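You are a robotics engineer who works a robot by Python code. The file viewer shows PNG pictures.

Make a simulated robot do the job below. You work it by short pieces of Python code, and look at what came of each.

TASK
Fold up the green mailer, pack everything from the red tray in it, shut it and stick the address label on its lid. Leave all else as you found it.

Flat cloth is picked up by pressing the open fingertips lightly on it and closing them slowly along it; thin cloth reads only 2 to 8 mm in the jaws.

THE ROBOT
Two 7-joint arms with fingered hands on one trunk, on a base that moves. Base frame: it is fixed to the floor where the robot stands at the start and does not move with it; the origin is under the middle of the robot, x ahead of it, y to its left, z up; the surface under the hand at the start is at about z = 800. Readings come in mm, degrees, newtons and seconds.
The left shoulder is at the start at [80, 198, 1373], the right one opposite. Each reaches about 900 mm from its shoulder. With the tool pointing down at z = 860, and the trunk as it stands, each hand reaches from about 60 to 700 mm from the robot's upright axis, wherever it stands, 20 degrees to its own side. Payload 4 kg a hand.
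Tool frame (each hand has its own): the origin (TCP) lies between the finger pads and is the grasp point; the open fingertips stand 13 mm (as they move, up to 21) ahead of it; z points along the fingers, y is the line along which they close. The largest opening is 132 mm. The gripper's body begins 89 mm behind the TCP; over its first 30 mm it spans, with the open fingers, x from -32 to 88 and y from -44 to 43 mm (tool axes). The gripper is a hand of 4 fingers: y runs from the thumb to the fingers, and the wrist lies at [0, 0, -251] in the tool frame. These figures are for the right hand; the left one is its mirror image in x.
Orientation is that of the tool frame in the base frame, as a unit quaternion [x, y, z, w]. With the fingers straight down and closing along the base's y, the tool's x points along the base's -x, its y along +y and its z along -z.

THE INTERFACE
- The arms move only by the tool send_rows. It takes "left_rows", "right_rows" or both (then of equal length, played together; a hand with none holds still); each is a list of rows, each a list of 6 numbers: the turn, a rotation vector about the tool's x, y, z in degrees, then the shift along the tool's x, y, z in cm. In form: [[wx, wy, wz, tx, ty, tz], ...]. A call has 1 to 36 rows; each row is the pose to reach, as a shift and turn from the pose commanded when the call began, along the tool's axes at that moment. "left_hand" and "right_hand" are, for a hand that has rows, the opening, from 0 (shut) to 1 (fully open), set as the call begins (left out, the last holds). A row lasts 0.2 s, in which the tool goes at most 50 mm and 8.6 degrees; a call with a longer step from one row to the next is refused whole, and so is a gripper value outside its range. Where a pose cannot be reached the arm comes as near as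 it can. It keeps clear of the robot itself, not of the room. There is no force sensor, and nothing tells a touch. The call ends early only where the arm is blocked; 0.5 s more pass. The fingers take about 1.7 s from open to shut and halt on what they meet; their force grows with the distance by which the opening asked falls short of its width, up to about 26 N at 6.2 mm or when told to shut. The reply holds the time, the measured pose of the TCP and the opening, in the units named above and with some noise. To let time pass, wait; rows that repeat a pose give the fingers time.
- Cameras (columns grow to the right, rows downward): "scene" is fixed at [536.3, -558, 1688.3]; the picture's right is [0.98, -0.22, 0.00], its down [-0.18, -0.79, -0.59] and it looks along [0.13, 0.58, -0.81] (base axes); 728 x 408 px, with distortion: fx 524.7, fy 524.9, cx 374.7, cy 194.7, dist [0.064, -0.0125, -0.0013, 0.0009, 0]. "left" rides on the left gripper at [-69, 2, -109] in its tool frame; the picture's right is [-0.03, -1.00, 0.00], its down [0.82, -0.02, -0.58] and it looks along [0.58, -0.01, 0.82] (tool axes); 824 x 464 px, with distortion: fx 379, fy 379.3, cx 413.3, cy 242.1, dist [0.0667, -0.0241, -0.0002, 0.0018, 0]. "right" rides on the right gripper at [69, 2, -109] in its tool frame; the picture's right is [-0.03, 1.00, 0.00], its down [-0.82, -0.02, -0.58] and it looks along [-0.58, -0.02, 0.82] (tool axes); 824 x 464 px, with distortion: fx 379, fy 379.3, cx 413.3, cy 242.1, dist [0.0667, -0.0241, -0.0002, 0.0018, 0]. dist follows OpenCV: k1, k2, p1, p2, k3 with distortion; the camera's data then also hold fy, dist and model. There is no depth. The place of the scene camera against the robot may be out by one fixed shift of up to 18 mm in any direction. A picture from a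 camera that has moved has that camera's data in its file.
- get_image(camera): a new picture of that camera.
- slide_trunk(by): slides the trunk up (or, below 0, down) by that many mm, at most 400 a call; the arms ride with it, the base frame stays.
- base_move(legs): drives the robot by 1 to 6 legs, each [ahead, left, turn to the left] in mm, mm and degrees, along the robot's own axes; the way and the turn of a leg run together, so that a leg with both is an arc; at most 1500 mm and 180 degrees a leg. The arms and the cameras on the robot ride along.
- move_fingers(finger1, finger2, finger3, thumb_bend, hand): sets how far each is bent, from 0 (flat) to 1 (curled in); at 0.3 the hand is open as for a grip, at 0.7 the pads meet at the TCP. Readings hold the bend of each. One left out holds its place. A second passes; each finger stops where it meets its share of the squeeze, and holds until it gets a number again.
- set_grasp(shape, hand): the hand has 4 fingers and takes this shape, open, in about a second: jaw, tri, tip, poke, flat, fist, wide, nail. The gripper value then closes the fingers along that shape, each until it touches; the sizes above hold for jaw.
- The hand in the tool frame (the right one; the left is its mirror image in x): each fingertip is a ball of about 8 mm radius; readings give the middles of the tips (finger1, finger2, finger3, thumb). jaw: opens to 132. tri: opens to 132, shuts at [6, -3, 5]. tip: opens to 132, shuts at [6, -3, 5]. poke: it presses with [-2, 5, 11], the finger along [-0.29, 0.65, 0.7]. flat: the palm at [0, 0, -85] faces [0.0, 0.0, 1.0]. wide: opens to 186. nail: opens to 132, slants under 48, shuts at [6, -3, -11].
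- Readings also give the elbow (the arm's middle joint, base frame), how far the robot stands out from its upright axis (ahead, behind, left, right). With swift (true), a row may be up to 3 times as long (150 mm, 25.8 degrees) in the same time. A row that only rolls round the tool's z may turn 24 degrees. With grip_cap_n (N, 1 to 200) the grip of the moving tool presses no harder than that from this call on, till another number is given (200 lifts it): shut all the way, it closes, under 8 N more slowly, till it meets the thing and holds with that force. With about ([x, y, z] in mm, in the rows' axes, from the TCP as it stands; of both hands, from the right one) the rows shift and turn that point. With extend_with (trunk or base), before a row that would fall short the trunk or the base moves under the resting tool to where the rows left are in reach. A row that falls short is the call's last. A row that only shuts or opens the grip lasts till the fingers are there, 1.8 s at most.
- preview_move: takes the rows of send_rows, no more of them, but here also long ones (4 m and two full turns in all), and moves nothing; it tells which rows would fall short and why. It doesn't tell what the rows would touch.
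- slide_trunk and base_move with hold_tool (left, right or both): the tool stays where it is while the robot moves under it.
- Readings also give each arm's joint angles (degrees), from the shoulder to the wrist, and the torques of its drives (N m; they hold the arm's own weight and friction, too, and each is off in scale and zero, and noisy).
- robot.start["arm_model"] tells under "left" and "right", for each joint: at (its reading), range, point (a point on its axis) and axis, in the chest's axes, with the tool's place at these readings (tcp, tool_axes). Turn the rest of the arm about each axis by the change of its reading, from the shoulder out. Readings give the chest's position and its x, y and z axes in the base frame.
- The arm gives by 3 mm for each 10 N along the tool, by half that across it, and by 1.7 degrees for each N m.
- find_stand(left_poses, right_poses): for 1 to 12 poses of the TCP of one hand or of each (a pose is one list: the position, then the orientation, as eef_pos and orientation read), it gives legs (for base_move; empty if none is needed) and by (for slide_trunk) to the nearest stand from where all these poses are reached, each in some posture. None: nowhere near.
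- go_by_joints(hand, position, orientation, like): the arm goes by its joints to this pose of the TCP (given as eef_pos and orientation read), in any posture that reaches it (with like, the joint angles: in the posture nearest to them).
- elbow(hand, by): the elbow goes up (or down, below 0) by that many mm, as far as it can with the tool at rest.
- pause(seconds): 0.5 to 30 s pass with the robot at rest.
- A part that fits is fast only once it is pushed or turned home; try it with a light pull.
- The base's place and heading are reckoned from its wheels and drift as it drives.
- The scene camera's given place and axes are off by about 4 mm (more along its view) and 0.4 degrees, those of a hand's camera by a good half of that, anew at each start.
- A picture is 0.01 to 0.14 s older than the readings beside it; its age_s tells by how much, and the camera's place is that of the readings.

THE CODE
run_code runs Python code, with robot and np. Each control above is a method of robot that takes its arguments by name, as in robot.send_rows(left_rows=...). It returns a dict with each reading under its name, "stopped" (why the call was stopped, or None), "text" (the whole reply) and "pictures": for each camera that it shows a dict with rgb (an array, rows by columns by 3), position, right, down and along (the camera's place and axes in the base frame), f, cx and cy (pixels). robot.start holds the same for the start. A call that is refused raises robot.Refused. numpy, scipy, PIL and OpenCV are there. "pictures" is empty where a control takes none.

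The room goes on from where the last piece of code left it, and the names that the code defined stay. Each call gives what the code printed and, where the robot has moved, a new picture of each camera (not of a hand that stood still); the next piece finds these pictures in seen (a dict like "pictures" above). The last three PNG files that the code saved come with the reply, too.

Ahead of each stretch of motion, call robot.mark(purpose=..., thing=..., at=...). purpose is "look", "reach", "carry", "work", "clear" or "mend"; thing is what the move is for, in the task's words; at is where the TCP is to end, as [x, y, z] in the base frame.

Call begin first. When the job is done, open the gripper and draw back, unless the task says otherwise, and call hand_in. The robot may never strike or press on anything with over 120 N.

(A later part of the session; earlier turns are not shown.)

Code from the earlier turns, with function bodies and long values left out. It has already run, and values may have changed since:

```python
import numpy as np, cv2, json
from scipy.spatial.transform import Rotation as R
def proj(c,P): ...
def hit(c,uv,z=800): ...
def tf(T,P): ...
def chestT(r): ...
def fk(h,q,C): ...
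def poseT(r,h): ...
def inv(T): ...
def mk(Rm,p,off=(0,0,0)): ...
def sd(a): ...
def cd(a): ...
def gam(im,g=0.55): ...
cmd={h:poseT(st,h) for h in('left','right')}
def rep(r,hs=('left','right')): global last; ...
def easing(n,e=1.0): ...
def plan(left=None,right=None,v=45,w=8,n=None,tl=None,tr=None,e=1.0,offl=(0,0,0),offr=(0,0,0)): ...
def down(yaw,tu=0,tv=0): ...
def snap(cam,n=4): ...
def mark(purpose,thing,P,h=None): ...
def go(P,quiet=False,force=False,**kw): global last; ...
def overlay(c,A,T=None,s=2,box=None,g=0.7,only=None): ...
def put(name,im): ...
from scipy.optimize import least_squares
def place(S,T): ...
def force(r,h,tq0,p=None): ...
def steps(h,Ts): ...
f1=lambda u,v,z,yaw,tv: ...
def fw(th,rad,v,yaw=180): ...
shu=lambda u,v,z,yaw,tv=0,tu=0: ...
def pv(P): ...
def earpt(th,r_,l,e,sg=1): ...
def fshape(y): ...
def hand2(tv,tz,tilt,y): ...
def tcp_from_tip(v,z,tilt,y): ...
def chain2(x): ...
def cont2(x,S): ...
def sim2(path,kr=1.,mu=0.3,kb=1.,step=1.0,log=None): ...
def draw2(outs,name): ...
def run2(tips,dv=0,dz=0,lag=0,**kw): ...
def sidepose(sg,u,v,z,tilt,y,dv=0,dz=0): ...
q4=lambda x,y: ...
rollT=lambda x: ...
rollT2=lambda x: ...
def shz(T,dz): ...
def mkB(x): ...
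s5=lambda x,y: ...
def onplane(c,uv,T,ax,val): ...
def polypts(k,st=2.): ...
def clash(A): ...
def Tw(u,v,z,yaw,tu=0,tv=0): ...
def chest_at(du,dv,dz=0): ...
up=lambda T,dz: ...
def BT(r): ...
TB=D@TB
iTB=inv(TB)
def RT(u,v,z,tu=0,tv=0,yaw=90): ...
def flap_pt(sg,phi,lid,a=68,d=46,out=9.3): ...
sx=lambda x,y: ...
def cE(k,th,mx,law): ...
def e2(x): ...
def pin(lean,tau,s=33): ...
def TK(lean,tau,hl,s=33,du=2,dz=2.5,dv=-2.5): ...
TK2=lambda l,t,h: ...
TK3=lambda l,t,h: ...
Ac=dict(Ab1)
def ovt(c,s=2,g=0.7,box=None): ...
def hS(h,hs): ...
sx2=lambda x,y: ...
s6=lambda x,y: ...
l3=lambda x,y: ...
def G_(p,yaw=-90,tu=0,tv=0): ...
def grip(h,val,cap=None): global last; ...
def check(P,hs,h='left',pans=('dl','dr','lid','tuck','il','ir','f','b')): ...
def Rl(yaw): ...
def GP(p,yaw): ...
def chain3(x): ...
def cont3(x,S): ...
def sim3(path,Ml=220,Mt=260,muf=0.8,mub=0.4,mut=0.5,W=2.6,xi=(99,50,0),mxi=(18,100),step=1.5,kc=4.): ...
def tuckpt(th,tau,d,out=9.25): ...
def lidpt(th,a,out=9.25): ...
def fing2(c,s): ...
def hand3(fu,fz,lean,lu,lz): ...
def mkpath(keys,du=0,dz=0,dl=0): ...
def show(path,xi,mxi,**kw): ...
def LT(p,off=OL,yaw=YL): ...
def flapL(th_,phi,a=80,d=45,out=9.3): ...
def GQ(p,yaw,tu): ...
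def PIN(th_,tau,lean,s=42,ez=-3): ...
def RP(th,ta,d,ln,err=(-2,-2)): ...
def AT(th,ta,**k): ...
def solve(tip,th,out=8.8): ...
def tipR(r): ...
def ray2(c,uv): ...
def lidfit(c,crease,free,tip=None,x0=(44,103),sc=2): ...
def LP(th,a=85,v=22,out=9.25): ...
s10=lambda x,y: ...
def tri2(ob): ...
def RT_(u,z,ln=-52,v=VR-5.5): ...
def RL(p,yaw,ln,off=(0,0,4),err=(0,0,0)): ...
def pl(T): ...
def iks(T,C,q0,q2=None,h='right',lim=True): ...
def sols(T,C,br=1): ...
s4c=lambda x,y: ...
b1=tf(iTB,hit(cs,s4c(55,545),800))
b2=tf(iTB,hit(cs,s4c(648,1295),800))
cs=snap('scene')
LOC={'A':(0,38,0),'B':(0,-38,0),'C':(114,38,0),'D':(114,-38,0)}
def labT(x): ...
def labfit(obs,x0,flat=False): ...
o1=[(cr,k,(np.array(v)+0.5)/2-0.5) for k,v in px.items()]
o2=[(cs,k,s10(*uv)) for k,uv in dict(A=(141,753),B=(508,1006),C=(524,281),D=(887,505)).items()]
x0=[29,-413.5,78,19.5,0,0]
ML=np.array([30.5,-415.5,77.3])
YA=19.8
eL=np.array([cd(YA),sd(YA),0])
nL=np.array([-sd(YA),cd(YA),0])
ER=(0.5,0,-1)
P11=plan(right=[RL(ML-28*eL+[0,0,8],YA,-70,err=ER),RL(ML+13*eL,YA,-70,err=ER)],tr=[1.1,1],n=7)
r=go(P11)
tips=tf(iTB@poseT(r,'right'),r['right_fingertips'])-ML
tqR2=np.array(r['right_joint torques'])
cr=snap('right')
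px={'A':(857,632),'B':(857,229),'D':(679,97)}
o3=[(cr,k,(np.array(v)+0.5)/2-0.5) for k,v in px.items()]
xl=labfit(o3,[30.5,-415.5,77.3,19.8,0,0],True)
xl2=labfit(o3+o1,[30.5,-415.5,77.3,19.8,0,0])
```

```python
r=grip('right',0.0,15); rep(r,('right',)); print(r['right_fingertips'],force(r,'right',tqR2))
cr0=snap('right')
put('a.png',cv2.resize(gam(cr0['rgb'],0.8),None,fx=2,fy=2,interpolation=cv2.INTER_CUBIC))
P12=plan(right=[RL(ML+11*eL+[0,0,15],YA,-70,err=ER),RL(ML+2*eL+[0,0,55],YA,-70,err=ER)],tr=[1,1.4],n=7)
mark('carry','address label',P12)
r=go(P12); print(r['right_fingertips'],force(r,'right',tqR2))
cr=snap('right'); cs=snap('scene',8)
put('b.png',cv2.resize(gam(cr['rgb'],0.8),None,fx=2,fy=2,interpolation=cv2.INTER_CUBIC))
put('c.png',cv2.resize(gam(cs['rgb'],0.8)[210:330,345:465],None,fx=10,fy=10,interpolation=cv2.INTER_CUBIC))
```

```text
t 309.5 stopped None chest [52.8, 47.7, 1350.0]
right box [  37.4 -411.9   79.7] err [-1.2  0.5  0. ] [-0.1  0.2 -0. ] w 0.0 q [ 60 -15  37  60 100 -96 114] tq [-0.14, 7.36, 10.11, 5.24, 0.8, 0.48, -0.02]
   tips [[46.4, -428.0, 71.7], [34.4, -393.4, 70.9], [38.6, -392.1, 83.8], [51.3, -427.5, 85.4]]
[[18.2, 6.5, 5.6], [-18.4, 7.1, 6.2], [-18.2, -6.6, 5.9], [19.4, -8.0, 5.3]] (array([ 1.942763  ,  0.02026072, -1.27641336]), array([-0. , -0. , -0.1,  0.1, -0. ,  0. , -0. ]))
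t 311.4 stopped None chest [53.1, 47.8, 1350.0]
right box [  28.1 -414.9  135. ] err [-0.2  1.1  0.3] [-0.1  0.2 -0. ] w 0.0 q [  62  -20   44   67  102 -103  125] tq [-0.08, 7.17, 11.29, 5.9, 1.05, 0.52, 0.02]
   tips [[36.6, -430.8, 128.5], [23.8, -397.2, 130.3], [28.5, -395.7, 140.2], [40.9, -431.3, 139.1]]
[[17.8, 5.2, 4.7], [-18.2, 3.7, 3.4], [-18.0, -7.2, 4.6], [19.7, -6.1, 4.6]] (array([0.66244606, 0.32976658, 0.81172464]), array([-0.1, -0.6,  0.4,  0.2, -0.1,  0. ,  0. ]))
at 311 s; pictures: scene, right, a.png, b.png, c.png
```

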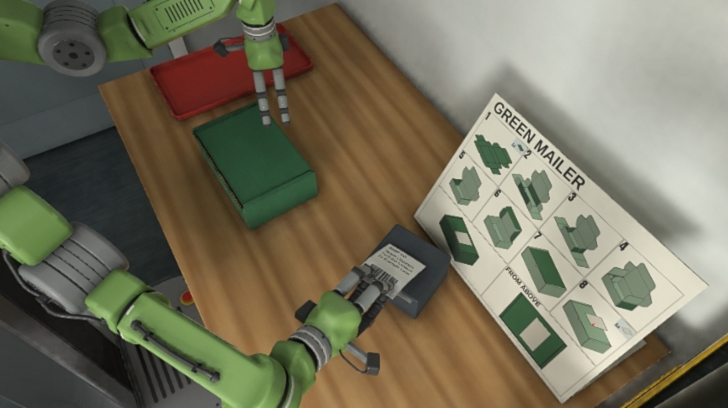

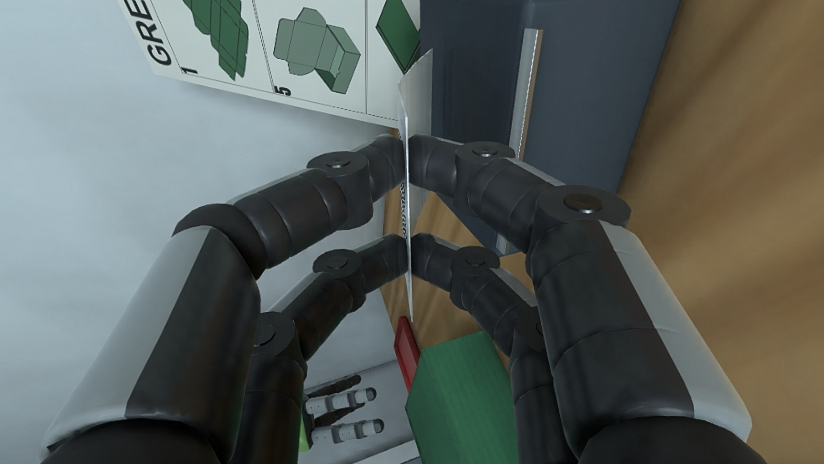

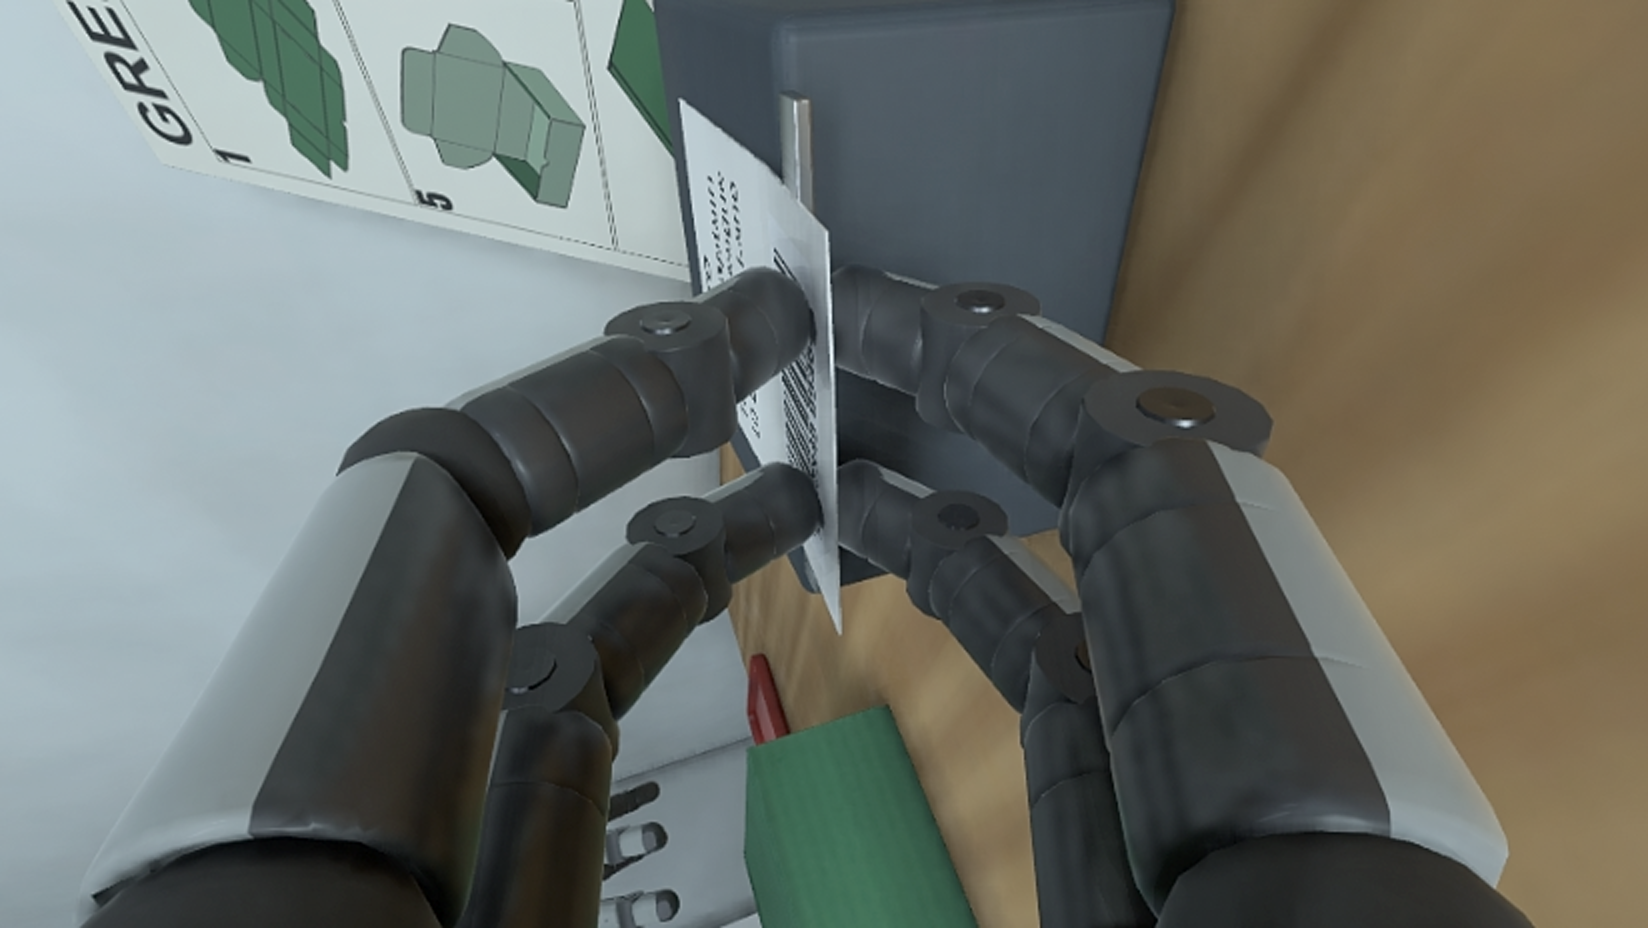

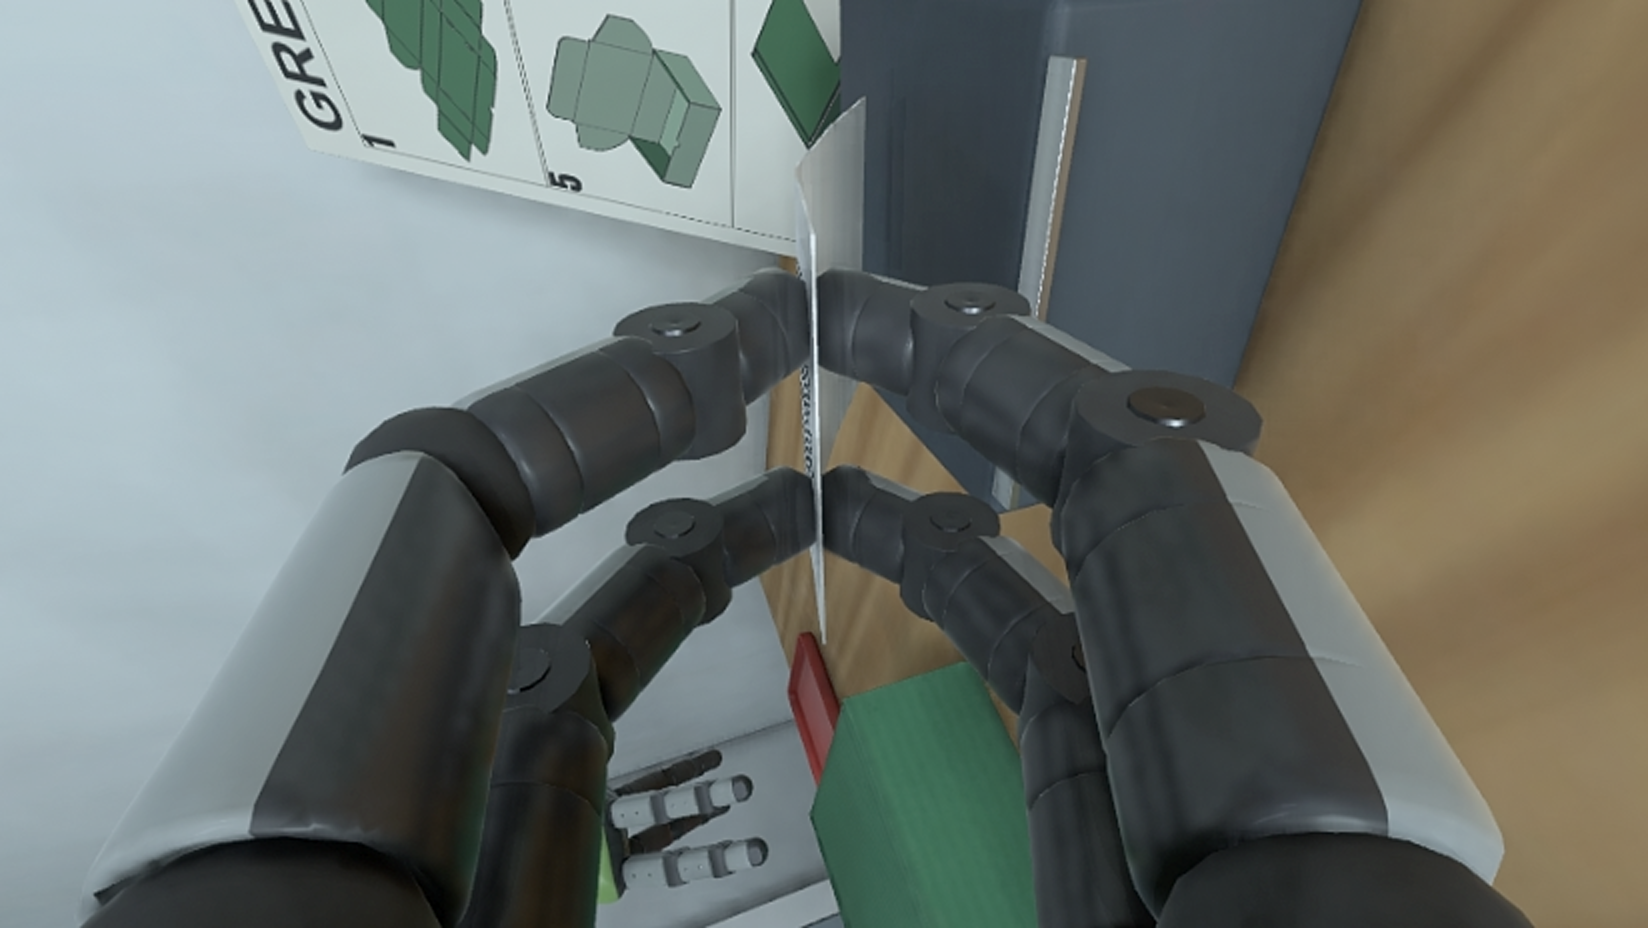

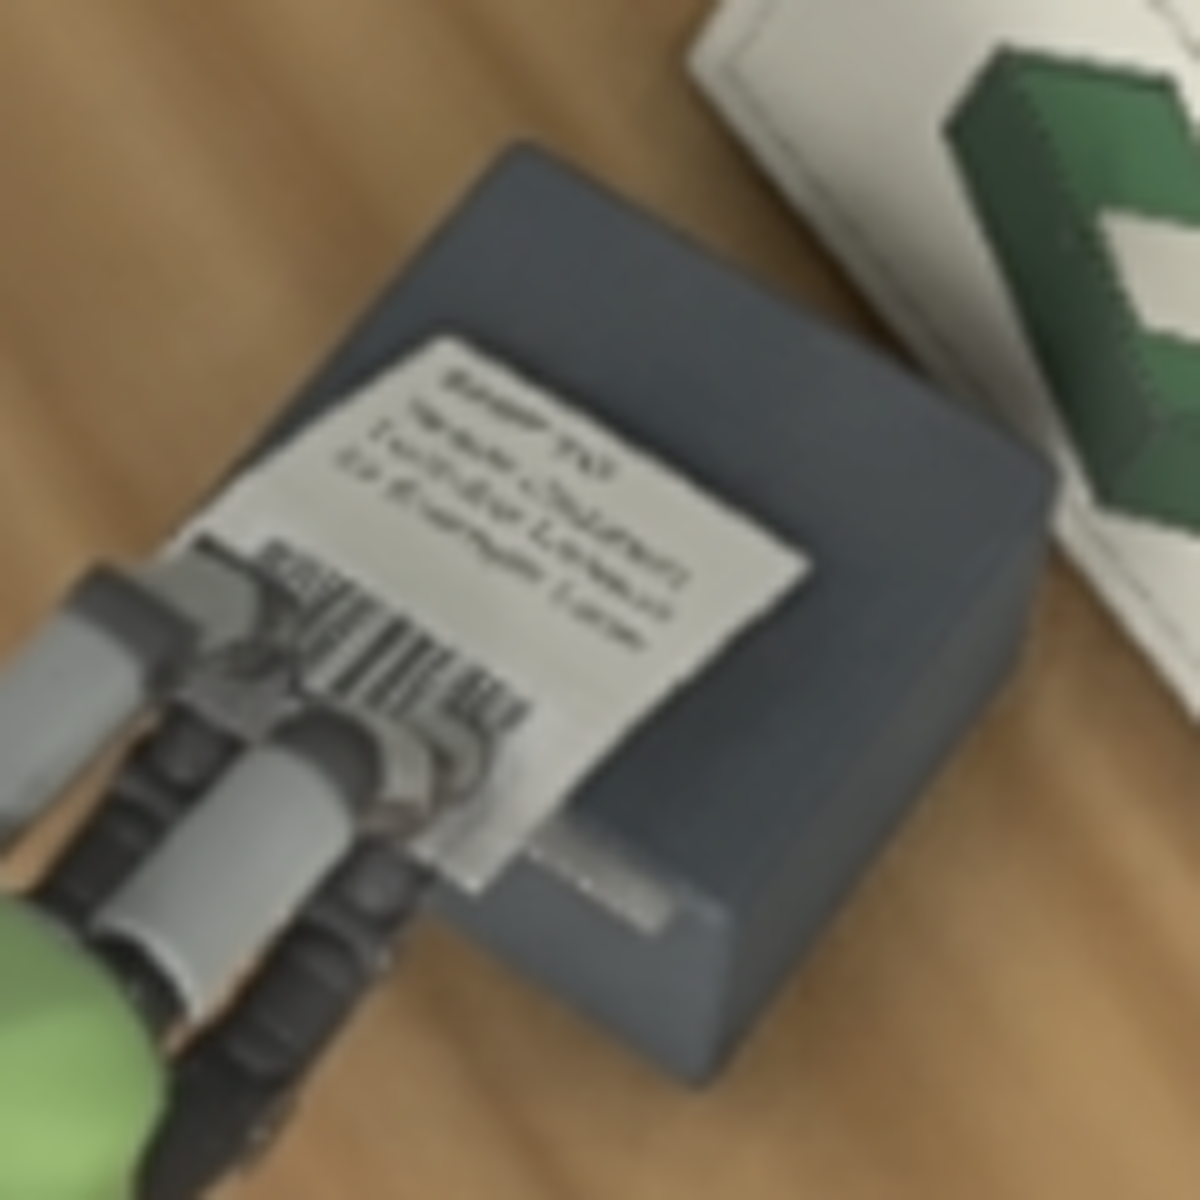

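```python
def rel(p): q=p-ML; return np.array([q@eL,q@nL,p[2]]).round(1)
for nm,ob in dict(D=[(cr,(431.8,48.8)),(cs,s10(812,563))],B=[(cr,(406,117)),(cs,s10(478,893))],hinge=[(cr,(398.5,86)),(cs,s10(600,752))]).items():
    p,res=tri2(ob); print(nm,p.round(1),rel(p),res)
print(rel((iTB@poseT(r,'right'))[:3,3]))
# the card's view from above, rectified, for the label's place
src=np.float32([[485,850],[668,1063],[567,1157],[398,943]]); dst=np.float32([[77,122],[77,-122],[-79,-122],[-79,122]])
Hm=cv2.getPerspectiveTransform(src,dst); print(cv2.perspectiveTransform(np.float32([[[549,951],[601,1016],[531,1087],[479,1018]]]),Hm).round())
```

```text
D [ 126.5 -419.3   91. ] [ 89.  -36.1  91. ] [-0.1  0.5  0.5  0.3]
B [  30.2 -455.3  140.4] [-13.8 -37.3 140.4] [-0.   1.5  1.5  0.6]
hinge [  62.7 -443.   130.9] [ 21.  -36.7 130.9] [-0.1  1.1  1.2  0.6]
[ -2.    1.3 135. ]
[[[ 57.  15.]
  [ 54. -56.]
  [-61. -58.]
  [-58.  17.]]]
at 311 s; pictures: none, as the robot has not moved
```

```python
OT=(0,0,5)
def LV(u,v,z,yaw=-180,err=(0,3,0)): return mk(down(yaw),np.array([u,v,z],float)-err,OT)
P13=plan(left=[LV(80,25,152,-146),LV(60,-20,142)],right=[RL([24,-385,163],18,-68),RL([-2,-200,170],9,-62),RL([-26,-60,162],1.5,-60),RL([-31,-20,154],0,-60)],tl=[1,1],n=15,offl=OT)
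print(len(P13['left']),pv(P13))
for i,(a,b) in enumerate(zip(P13['left'],P13['right'])):
    hsL=max(8,102-(i+1)*0.2*35)
    S=place(hS('right',8),iTB@b); SL=place(hS('left',hsL),iTB@a)
    lab=tf(iTB@b,[[x,y,z] for x in(-38,-19,0,19,38) for y,z in((-3,28),(3,55),(8,80),(13,104))])
    dd=(np.linalg.norm(S[:,None,:3]-SL[None,:,:3],axis=2)-S[:,None,3]-SL[None,:,3]).min()
    dl_=(np.linalg.norm(lab[:,None,:]-SL[None,:,:3],axis=2)-SL[None,:,3]).min()
    print((iTB@a)[:3,3].round(),(iTB@b)[:3,3].round(),'hands',dd.round(),'label-left',dl_.round(),'label minz',lab[:,2].min().round())
sv=dict(cmd); cmd.update({h:P13[h][-1] for h in P13})
Pt=plan(left=[LV(42,-20,84),LV(0,-20,90),LV(-30,120,200)],right=[RL([-42,-20,96],0,-52),RL([-100,-20,100],0,-52),RL([-110,-120,170],0,-40)],n=10)
cmd.update(sv); print(pv({h:P13[h]+Pt[h] for h in P13}))
```

```text
15 right hand would fall short: row 7, 8, 9, 10, 11, 12, 13, 14, 15 (row 7: the arm would meet the robot's body; short by 33.0 mm and 2.0 degrees; another posture of the arm reaches the last pose; with extend_with the robot looks for a place from which the rows are in reach)
[ 99.  73. 126.] [  26. -408.  146.] hands 355.0 label-left 316.0 label minz 97.0
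[ 96.  65. 134.] [  21. -387.  164.] hands 335.0 label-left 296.0 label minz 113.0
[ 93.  57. 141.] [  16. -361.  167.] hands 310.0 label-left 273.0 label minz 114.0
[ 90.  48. 147.] [  11. -333.  169.] hands 280.0 label-left 248.0 label minz 114.0
[ 87.  41. 152.] [   8. -303.  170.] hands 248.0 label-left 221.0 label minz 114.0
[ 84.  33. 155.] [   4. -271.  171.] hands 215.0 label-left 192.0 label minz 114.0
[ 81.  26. 157.] [  -0. -240.  172.] hands 181.0 label-left 162.0 label minz 113.0
[ 79.  18. 157.] [  -4. -209.  172.] hands 148.0 label-left 132.0 label minz 112.0
[ 76.  11. 157.] [  -9. -179.  172.] hands 117.0 label-left 103.0 label minz 111.0
[ 73.   5. 157.] [ -14. -150.  171.] hands 88.0 label-left 75.0 label minz 109.0
[ 70.  -2. 156.] [ -20. -120.  169.] hands 61.0 label-left 49.0 label minz 106.0
[ 67.  -8. 154.] [-25. -91. 167.] hands 38.0 label-left 30.0 label minz 104.0
[ 64. -15. 152.] [-29. -61. 164.] hands 27.0 label-left 28.0 label minz 101.0
[ 61. -21. 149.] [-33. -32. 159.] hands 27.0 label-left 31.0 label minz 96.0
[ 60. -23. 147.] [-34. -20. 156.] hands 27.0 label-left 31.0 label minz 93.0
right hand would fall short: row 7, 8, 9, 10, 11, 12, 13, 14, 15, 16, 17, 18, 19, 20, 21, 22, 23, 24, 25 (row 7: the arm would meet the robot's body; short by 33.0 mm and 2.0 degrees; another posture of the arm reaches the last pose; with extend_with the robot looks for a place from which the rows are in reach)
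at 311 s; pictures: scene
```

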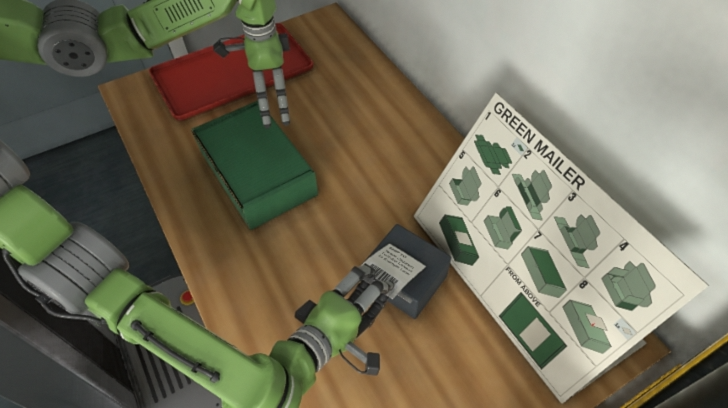

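```python
for um,lm,zm in [(15,-52,175),(30,-52,175),(45,-52,175),(15,-44,180),(30,-44,180),(60,-58,175),(90,-62,175)]:
    Wr=[RL([28,-380,165],17,-66),RL([um+5,-270,zm],9,lm-3),RL([um-10,-150,zm],3,lm),RL([-33,-20,160],0,-52)]
    Pt=plan(right=Wr,n=15)
    sv=dict(cmd); cmd['right']=Pt['right'][-1]
    Pu=plan(right=[RL([-42,-20,96],0,-52),RL([-90,-20,100],0,-52),RL([-80,-60,170],0,-35)],n=10)
    cmd.update(sv); print(um,lm,zm,pv({'right':Pt['right']+Pu['right']})[:200])
```

```text
15 -52 175 right hand would fall short: row 7, 8, 9, 10, 11, 12, 13, 14, 15, 16, 17, 18, 19, 20, 21, 22, 23, 24, 25 (row 7: the arm would meet the robot's body; short by 10.0 mm and 1.0 degrees; another posture 
30 -52 175 right hand would fall short: row 8, 9, 10, 11, 12, 13, 14, 15, 16, 17, 18, 19, 20, 21, 22, 23, 24, 25 (row 8: the arm would meet the robot's body; short by 21.0 mm and 1.0 degrees; another posture of 
45 -52 175 right hand would fall short: row 8, 9, 10, 11, 12, 13, 14, 15, 16, 17, 18, 19, 20, 21, 22, 23, 24, 25 (row 8: the arm would meet the robot's body; short by 28.0 mm and 2.0 degrees; another posture of 
15 -44 180 right hand would fall short: row 7, 8, 9, 10, 11, 12, 13, 14, 15, 16, 17, 18, 19, 20, 21, 22, 23, 24, 25 (row 7: the arm would meet the robot's body; short by 21.0 mm and 2.0 degrees; another posture 
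30 -44 180 right hand would fall short: row 7, 8, 9, 10, 11, 12, 13, 14, 15, 16, 17, 18, 19, 20, 21, 22, 23, 24, 25 (row 7: the arm would meet the robot's body; short by 26.0 mm and 2.0 degrees; another posture 
60 -58 175 right hand would fall short: row 8, 9, 10, 11, 12, 13, 14, 15, 16, 17, 18, 19, 20, 21, 22, 23, 24, 25 (row 8: the arm would meet the robot's body; short by 9.0 mm and 0.0 degrees; another posture of t
90 -62 175 right hand would fall short: row 9, 10, 11, 12, 13, 14, 15, 16, 17, 18, 19, 20, 21, 22, 23, 24, 25 (row 9: joint 2, 7 at its end (1 is at the shoulder); short by 17.0 mm and 1.0 degrees; another postu
at 311 s; pictures: scene
```

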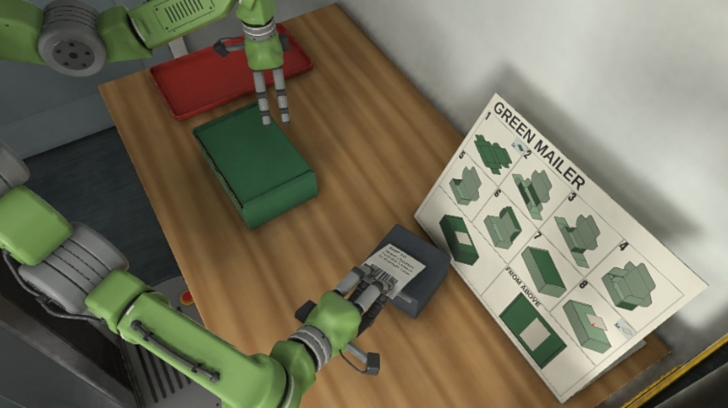

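```python
qn=np.array(r['right_joint angles']); C0=chestT(r)
midq=RL([-28,-125,176],0,-61)
LABP=np.array([[x,y,z] for x in(-38,-19,0,19,38) for y,z in((-3,28),(3,55),(8,80),(13,104))],float)
SL=place(hS('left',102),iTB@poseT(r,'left'))
cn=np.cross(b2-b1,np.array([380,-271,241.])-b1); cn/=np.linalg.norm(cn); cn*=-np.sign(cn[0])
for q2m in (-56,-45):
  qm,e=iks(TB@midq,C0,np.array([-42,-59,18,132,112,54,48.]),q2m); print('mid',qm.round(),e.round(2))
  for s in np.linspace(0,1,13):
    F,pts,ax=fk('right',qn+(qm-qn)*s,C0); B=iTB@F; S=place(hS('right',8),B); lab=tf(B,LABP)
    dd=(np.linalg.norm(S[:,None,:3]-SL[None,:,:3],axis=2)-S[:,None,3]-SL[None,:,3]).min()
    dl_=(np.linalg.norm(lab[:,None,:]-SL[None,:,:3],axis=2)-SL[None,:,3]).min()
    print(round(s,2),'tcp',B[:3,3].round(),'z',B[:3,2].round(2),'label end',lab[11].round(),'minz',lab[:,2].min().round(),'card',((lab-b1)@cn).min().round(),'hands',dd.round(),dl_.round())
```

```text
mid [-34. -56.  23. 130. 127.  55.  30.] 0.0
0.0 tcp [  27. -416.  135.] z [ 0.88  0.32 -0.35] label end [ 115. -385.   87.] minz 87.0 card 112.0 hands 362.0 323.0
0.08 tcp [  71. -381.  169.] z [ 0.93  0.3  -0.2 ] label end [ 166. -351.  135.] minz 132.0 card 102.0 hands 326.0 295.0
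0.17 tcp [ 101. -345.  202.] z [ 0.96  0.27 -0.07] label end [ 201. -319.  181.] minz 177.0 card 103.0 hands 296.0 278.0
0.25 tcp [ 119. -311.  231.] z [0.97 0.23 0.04] label end [ 221. -289.  223.] minz 218.0 card 113.0 hands 271.0 263.0
0.33 tcp [ 127. -282.  255.] z [0.98 0.18 0.12] label end [ 231. -265.  255.] minz 251.0 card 127.0 hands 245.0 251.0
0.42 tcp [ 127. -256.  272.] z [0.98 0.11 0.17] label end [ 231. -245.  277.] minz 273.0 card 141.0 hands 221.0 240.0
0.5 tcp [ 120. -233.  279.] z [0.98 0.05 0.18] label end [ 225. -229.  285.] minz 283.0 card 152.0 hands 199.0 227.0
0.58 tcp [ 108. -214.  278.] z [ 0.99 -0.01  0.15] label end [ 213. -214.  281.] minz 280.0 card 160.0 hands 178.0 209.0
0.67 tcp [  92. -195.  269.] z [ 1.   -0.05  0.07] label end [ 197. -200.  263.] minz 262.0 card 165.0 hands 158.0 187.0
0.75 tcp [  71. -177.  252.] z [ 1.   -0.07 -0.03] label end [ 174. -184.  235.] minz 234.0 card 169.0 hands 141.0 160.0
0.83 tcp [  44. -159.  229.] z [ 0.98 -0.07 -0.17] label end [ 144. -165.  199.] minz 197.0 card 174.0 hands 129.0 125.0
0.92 tcp [  10. -141.  204.] z [ 0.95 -0.04 -0.32] label end [ 104. -145.  158.] minz 157.0 card 183.0 hands 117.0 85.0
1.0 tcp [ -31. -125.  178.] z [ 0.87 -0.   -0.48] label end [  53. -125.  116.] minz 116.0 card 201.0 hands 113.0 64.0
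mid [-34. -45.   5. 140. 128.  58.  26.] 0.0
0.0 tcp [  27. -416.  135.] z [ 0.88  0.32 -0.35] label end [ 115. -385.   87.] minz 87.0 card 112.0 hands 362.0 323.0
0.08 tcp [  72. -382.  169.] z [ 0.93  0.3  -0.2 ] label end [ 167. -353.  136.] minz 133.0 card 101.0 hands 327.0 298.0
0.17 tcp [ 103. -348.  203.] z [ 0.96  0.26 -0.06] label end [ 203. -322.  183.] minz 178.0 card 103.0 hands 299.0 282.0
0.25 tcp [ 122. -315.  233.] z [0.97 0.22 0.05] label end [ 224. -294.  226.] minz 220.0 card 113.0 hands 275.0 268.0
0.33 tcp [ 129. -286.  258.] z [0.98 0.16 0.14] label end [ 233. -271.  259.] minz 254.0 card 128.0 hands 250.0 257.0
0.42 tcp [ 129. -261.  274.] z [0.98 0.1  0.19] label end [ 233. -252.  282.] minz 278.0 card 143.0 hands 226.0 247.0
0.5 tcp [ 122. -239.  282.] z [0.98 0.03 0.2 ] label end [ 226. -237.  291.] minz 288.0 card 155.0 hands 205.0 233.0
0.58 tcp [ 110. -220.  281.] z [ 0.99 -0.03  0.17] label end [ 214. -223.  286.] minz 285.0 card 163.0 hands 184.0 215.0
0.67 tcp [  93. -201.  271.] z [ 0.99 -0.07  0.09] label end [ 198. -209.  268.] minz 267.0 card 167.0 hands 163.0 195.0
0.75 tcp [  72. -183.  254.] z [ 1.   -0.09 -0.02] label end [ 175. -192.  239.] minz 237.0 card 169.0 hands 145.0 166.0
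0.83 tcp [  45. -164.  231.] z [ 0.98 -0.08 -0.16] label end [ 145. -172.  201.] minz 200.0 card 173.0 hands 132.0 131.0
0.92 tcp [  11. -144.  204.] z [ 0.95 -0.05 -0.32] label end [ 105. -149.  159.] minz 158.0 card 183.0 hands 119.0 88.0
1.0 tcp [ -31. -125.  178.] z [ 0.87 -0.   -0.48] label end [  53. -125.  116.] minz 116.0 card 201.0 hands 113.0 64.0
at 311 s; pictures: none, as the robot has not moved
```

```python
T=TB@midq
robot.mark(purpose='carry',thing='address label',at=[float(round(x)) for x in (TB@RL([-42,-20,96],0,-52))[:3,3]])
r=robot.go_by_joints(hand='right',position=T[:3,3].round(1).tolist(),orientation=R.from_matrix(T[:3,:3]).as_quat().tolist(),like=[-34,-56,23,130,127,55,30])
print(r['stopped']); cmd['right']=T; rep(r)
cs=snap('scene',8); cr=snap('right')
put('a.png',cv2.resize(gam(cs['rgb'],0.8)[90:250,180:360],None,fx=7,fy=7,interpolation=cv2.INTER_CUBIC))
put('b.png',cv2.resize(gam(cr['rgb'],0.8),None,fx=2,fy=2,interpolation=cv2.INTER_CUBIC))
```

```text
Traceback (most recent call last):
  File "code206", line 3, in <module>
    r=robot.go_by_joints(hand='right',position=T[:3,3].round(1).tolist(),orientation=R.from_matrix(T[:3,:3]).as_quat().tolist(),like=[-34,-56,23,130,127,55,30])
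Refused: it found no way there; nothing moved
at 311 s; pictures: scene
```

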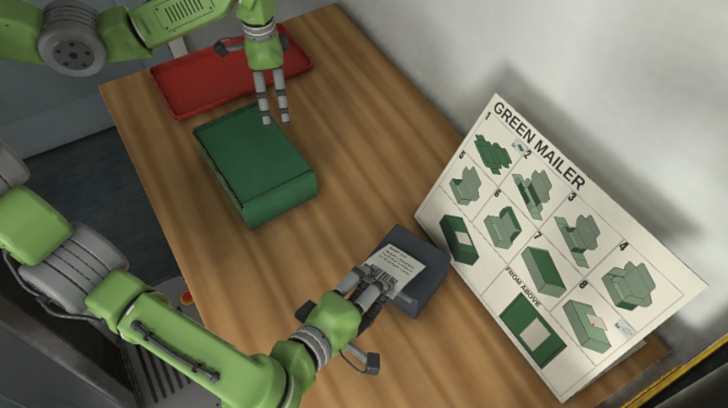

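```python
def jsim(Tb,q0,q2m,verbose=False):
    qm,e=iks(TB@Tb,C0,np.array(q0,float),q2m); P=[];m=dict(card=1e9,hands=1e9,lab=1e9,minz=1e9)
    for s in np.linspace(0,1,25):
        F,pts,ax=fk('right',qn+(qm-qn)*s,C0); B=iTB@F; S=place(hS('right',8),B); lab=tf(B,LABP); P.append(B[:3,3])
        m['hands']=min(m['hands'],(np.linalg.norm(S[:,None,:3]-SL[None,:,:3],axis=2)-S[:,None,3]-SL[None,:,3]).min())
        m['lab']=min(m['lab'],(np.linalg.norm(lab[:,None,:]-SL[None,:,:3],axis=2)-SL[None,:,3]).min())
        m['card']=min(m['card'],((lab-b1)@cn).min()); m['minz']=min(m['minz'],lab[:,2].min())
    P=np.array(P); d=P[-1]-P[0]; d/=np.linalg.norm(d); dev=np.linalg.norm(np.cross(P-P[0],d),axis=1).max()
    dev2=np.linalg.norm(P-np.linspace(P[0],P[-1],25),axis=1).max()
    print(qm.round(),round(e,1),'dev',dev.round(),dev2.round(),{k:int(v) for k,v in m.items()}); return qm
for p,yw,ln in [([-48,-135,175],0,-66),([-20,-125,180],0,-68),([0,-125,185],0,-72),([10,-125,185],-4,-72),([20,-135,190],-4,-76)]:
    print(p,yw,ln); jsim(RL(p,yw,ln),[-42,-59,18,132,112,54,48],-55)
```

```text
[-48, -135, 175] 0 -66
[-39. -55.  11. 135. 115.  51.  46.] 0.0 dev 158.0 166.0 {'card': 92, 'hands': 114, 'lab': 68, 'minz': 86}
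[-20, -125, 180] 0 -68
[-35. -55.  20. 128. 117.  48.  44.] 0.0 dev 153.0 162.0 {'card': 94, 'hands': 106, 'lab': 57, 'minz': 86}
[0, -125, 185] 0 -72
[-32. -55.  25. 122. 115.  41.  48.] 0.0 dev 139.0 151.0 {'card': 93, 'hands': 100, 'lab': 59, 'minz': 86}
[10, -125, 185] -4 -72
[-36. -55.  31. 117. 108.  49.  51.] 0.0 dev 143.0 155.0 {'card': 87, 'hands': 96, 'lab': 65, 'minz': 86}
[20, -135, 190] -4 -76
[-31. -55.  31. 114. 105.  41.  58.] 0.0 dev 126.0 141.0 {'card': 85, 'hands': 102, 'lab': 79, 'minz': 86}
at 311 s; pictures: none, as the robot has not moved
```

```python
robot.mark(purpose='carry',thing='address label',at=[float(round(x)) for x in (TB@RL([-42,-20,96],0,-52))[:3,3]])
done=False
for p,yw,ln,like in [([0,-125,185],0,-72,[-32,-55,25,122,115,41,48]),([20,-135,190],-4,-76,[-31,-55,31,114,105,41,58]),([-48,-135,175],0,-66,[-42,-59,18,132,112,54,48])]:
    T=TB@RL(p,yw,ln)
    try:
        r=robot.go_by_joints(hand='right',position=T[:3,3].round(1).tolist(),orientation=R.from_matrix(T[:3,:3]).as_quat().tolist(),like=like)
        done=True; print('went',p); break
    except robot.Refused as e: print(p,e)
if done:
    print(r['stopped']); cmd['right']=T; rep(r)
    cs=snap('scene',8); cr=snap('right')
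    put('a.png',cv2.resize(gam(cs['rgb'],0.8)[90:250,180:360],None,fx=7,fy=7,interpolation=cv2.INTER_CUBIC))
    put('b.png',cv2.resize(gam(cr['rgb'],0.8),None,fx=2,fy=2,interpolation=cv2.INTER_CUBIC))
```

```text
[0, -125, 185] it found no way there; nothing moved
[20, -135, 190] it found no way there; nothing moved
[-48, -135, 175] it found no way there; nothing moved
at 311 s; pictures: scene
```

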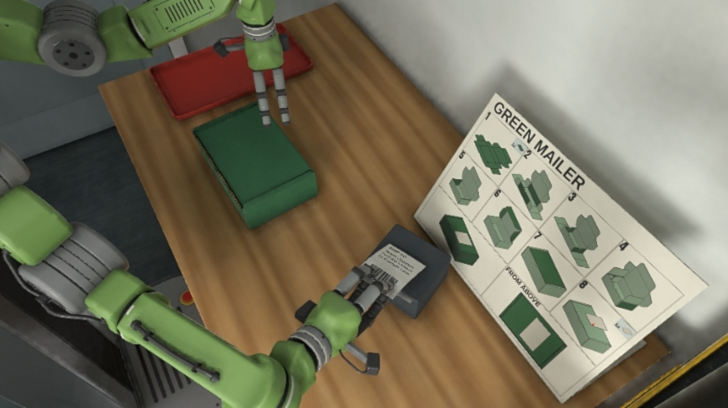

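```python
qn=np.array(r['right_joint angles']); Fn=fk('right',qn,C0)[0]; print((inv(Fn)@cmd['right'])[:3,3].round(1))
def jpath(Tb,q0,q2m,n):
    qm,e=iks(TB@Tb,C0,np.array(q0,float),q2m)
    D=inv(Fn)@cmd['right']; out=[]
    for s in easing(n,1.0):
        s=min(s,1); F=fk('right',qn+(qm-qn)*s,C0)[0]
        Ds=np.eye(4); Ds[:3,3]=D[:3,3]*(1-s); Ds[:3,:3]=R.from_rotvec(R.from_matrix(D[:3,:3]).as_rotvec()*(1-s)).as_matrix()
        out.append(F@Ds)
    return out
hov=RL([-31,-20,156],0,-60)
for p,yw,ln in [([0,-125,185],0,-72),([-28,-125,176],0,-61),([-30,-100,172],0,-66)]:
  for q2m in (-60,-50,-40):
    Ts=jpath(RL(p,yw,ln),[-42,-59,18,132,112,54,48],q2m,20)
    sv=dict(cmd); cmd['right']=Ts[-1]
    Pu=plan(right=[hov,RL([-42,-20,96],0,-52),RL([-90,-20,100],0,-52)],n=10); cmd.update(sv)
    print(p,ln,q2m,np.round(steps('right',Ts),1),pv({'right':Ts+Pu['right']})[:260])
```

```text
[ 0.4 -0.1  1.1]
[0, -125, 185] -72 -60 [38.   4.4] every row is in reach
[0, -125, 185] -72 -50 [38.3  4.8] every row is in reach
[0, -125, 185] -72 -40 [38.3  5. ] every row is in reach
[-28, -125, 176] -61 -60 [41.5  6.6] every row is in reach
[-28, -125, 176] -61 -50 [41.7  6.9] every row is in reach
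[-28, -125, 176] -61 -40 [41.5  7.1] every row is in reach
[-30, -100, 172] -66 -60 [43.1  5. ] every row is in reach
[-30, -100, 172] -66 -50 [43.2  5.3] every row is in reach
[-30, -100, 172] -66 -40 [43.1  5.5] every row is in reach
at 311 s; pictures: scene
```

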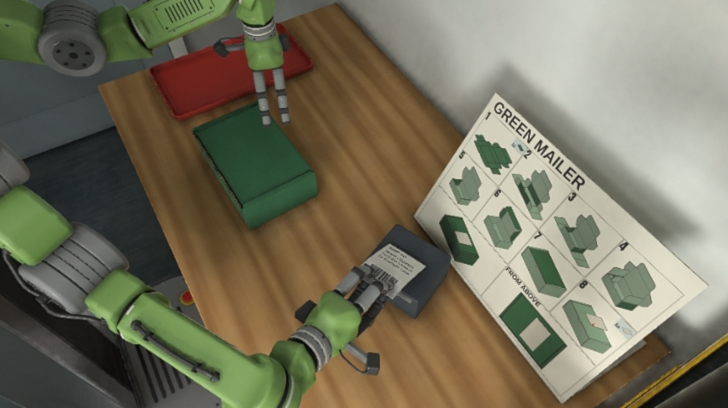

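```python
Ts=jpath(RL([-28,-115,172],0,-61),[-42,-59,18,132,112,54,48],-50,19)
PL_=plan(left=[LV(62,10,140)],n=19,offl=OT)
P13={'left':PL_['left'],'right':Ts}
print(np.round(steps('right',Ts),1),pv(P13))
mm=[]
for i,(a,b) in enumerate(zip(P13['left'],P13['right'])):
    hsL=max(8,102-(i+1)*0.2*30)
    S=place(hS('right',8),iTB@b); SL_=place(hS('left',hsL),iTB@a); lab=tf(iTB@b,LABP)
    mm.append((int((np.linalg.norm(S[:,None,:3]-SL_[None,:,:3],axis=2)-S[:,None,3]-SL_[None,:,3]).min()),int((np.linalg.norm(lab[:,None,:]-SL_[None,:,:3],axis=2)-SL_[None,:,3]).min()),int((SL_[:,2]-SL_[:,3]).min())))
print(mm)
assert min(min(m[:2]) for m in mm)>40
robot.mark(purpose='carry',thing='address label',at=[float(round(x)) for x in (TB@RL([-42,-20,96],0,-52))[:3,3]])
r=go(P13,left_hand=0.02)
cs=snap('scene',8); cr=snap('right'); cl=snap('left')
put('a.png',cv2.resize(gam(cs['rgb'],0.8)[90:250,180:360],None,fx=7,fy=7,interpolation=cv2.INTER_CUBIC))
put('b.png',cv2.resize(gam(cr['rgb'],0.8),None,fx=2,fy=2,interpolation=cv2.INTER_CUBIC))
put('c.png',overlay(cl,Ac,s=2,only=['lid']))
```

```text
[44.7  7.1] every row is in reach
[(352, 316, 124), (332, 302, 122), (314, 294, 119), (297, 284, 116), (281, 271, 115), (254, 257, 116), (228, 238, 117), (205, 217, 118), (186, 198, 119), (168, 180, 121), (151, 162, 122), (136, 143, 123), (123, 125, 125), (112, 106, 126), (97, 88, 127), (86, 77, 129), (82, 73, 130), (75, 61, 131), (75, 61, 132)]
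t 315.8 stopped None chest [51.8, 48.1, 1347.2]
left box [ 63.1   9.4 144.9] err [ 1.1  2.4 -0.1] [ 0.7  0.2 -0.7] w 71.0 q [-26 -10  76  41 128 136 -24] tq [-0.51, 12.53, 14.05, 6.86, -0.02, -0.11, 0.35]
   tips [[24.7, 28.0, 140.2], [23.3, -8.4, 139.3], [107.4, -8.7, 140.2], [108.4, 27.2, 138.7]]
right box [ -32.8 -115.4  173.1] err [-1.3 -0.4 -0.8] [-0.2 -0.  -0.2] w 0.0 q [-39 -57  26 128 122  59  34] tq [0.56, -3.22, 5.8, 6.32, -0.55, -0.56, -0.03]
   tips [[-31.3, -133.2, 166.3], [-31.6, -97.2, 168.1], [-25.6, -97.0, 176.3], [-25.9, -135.1, 176.3]]
at 318 s; pictures: scene, right, left, a.png, b.png, c.png
```

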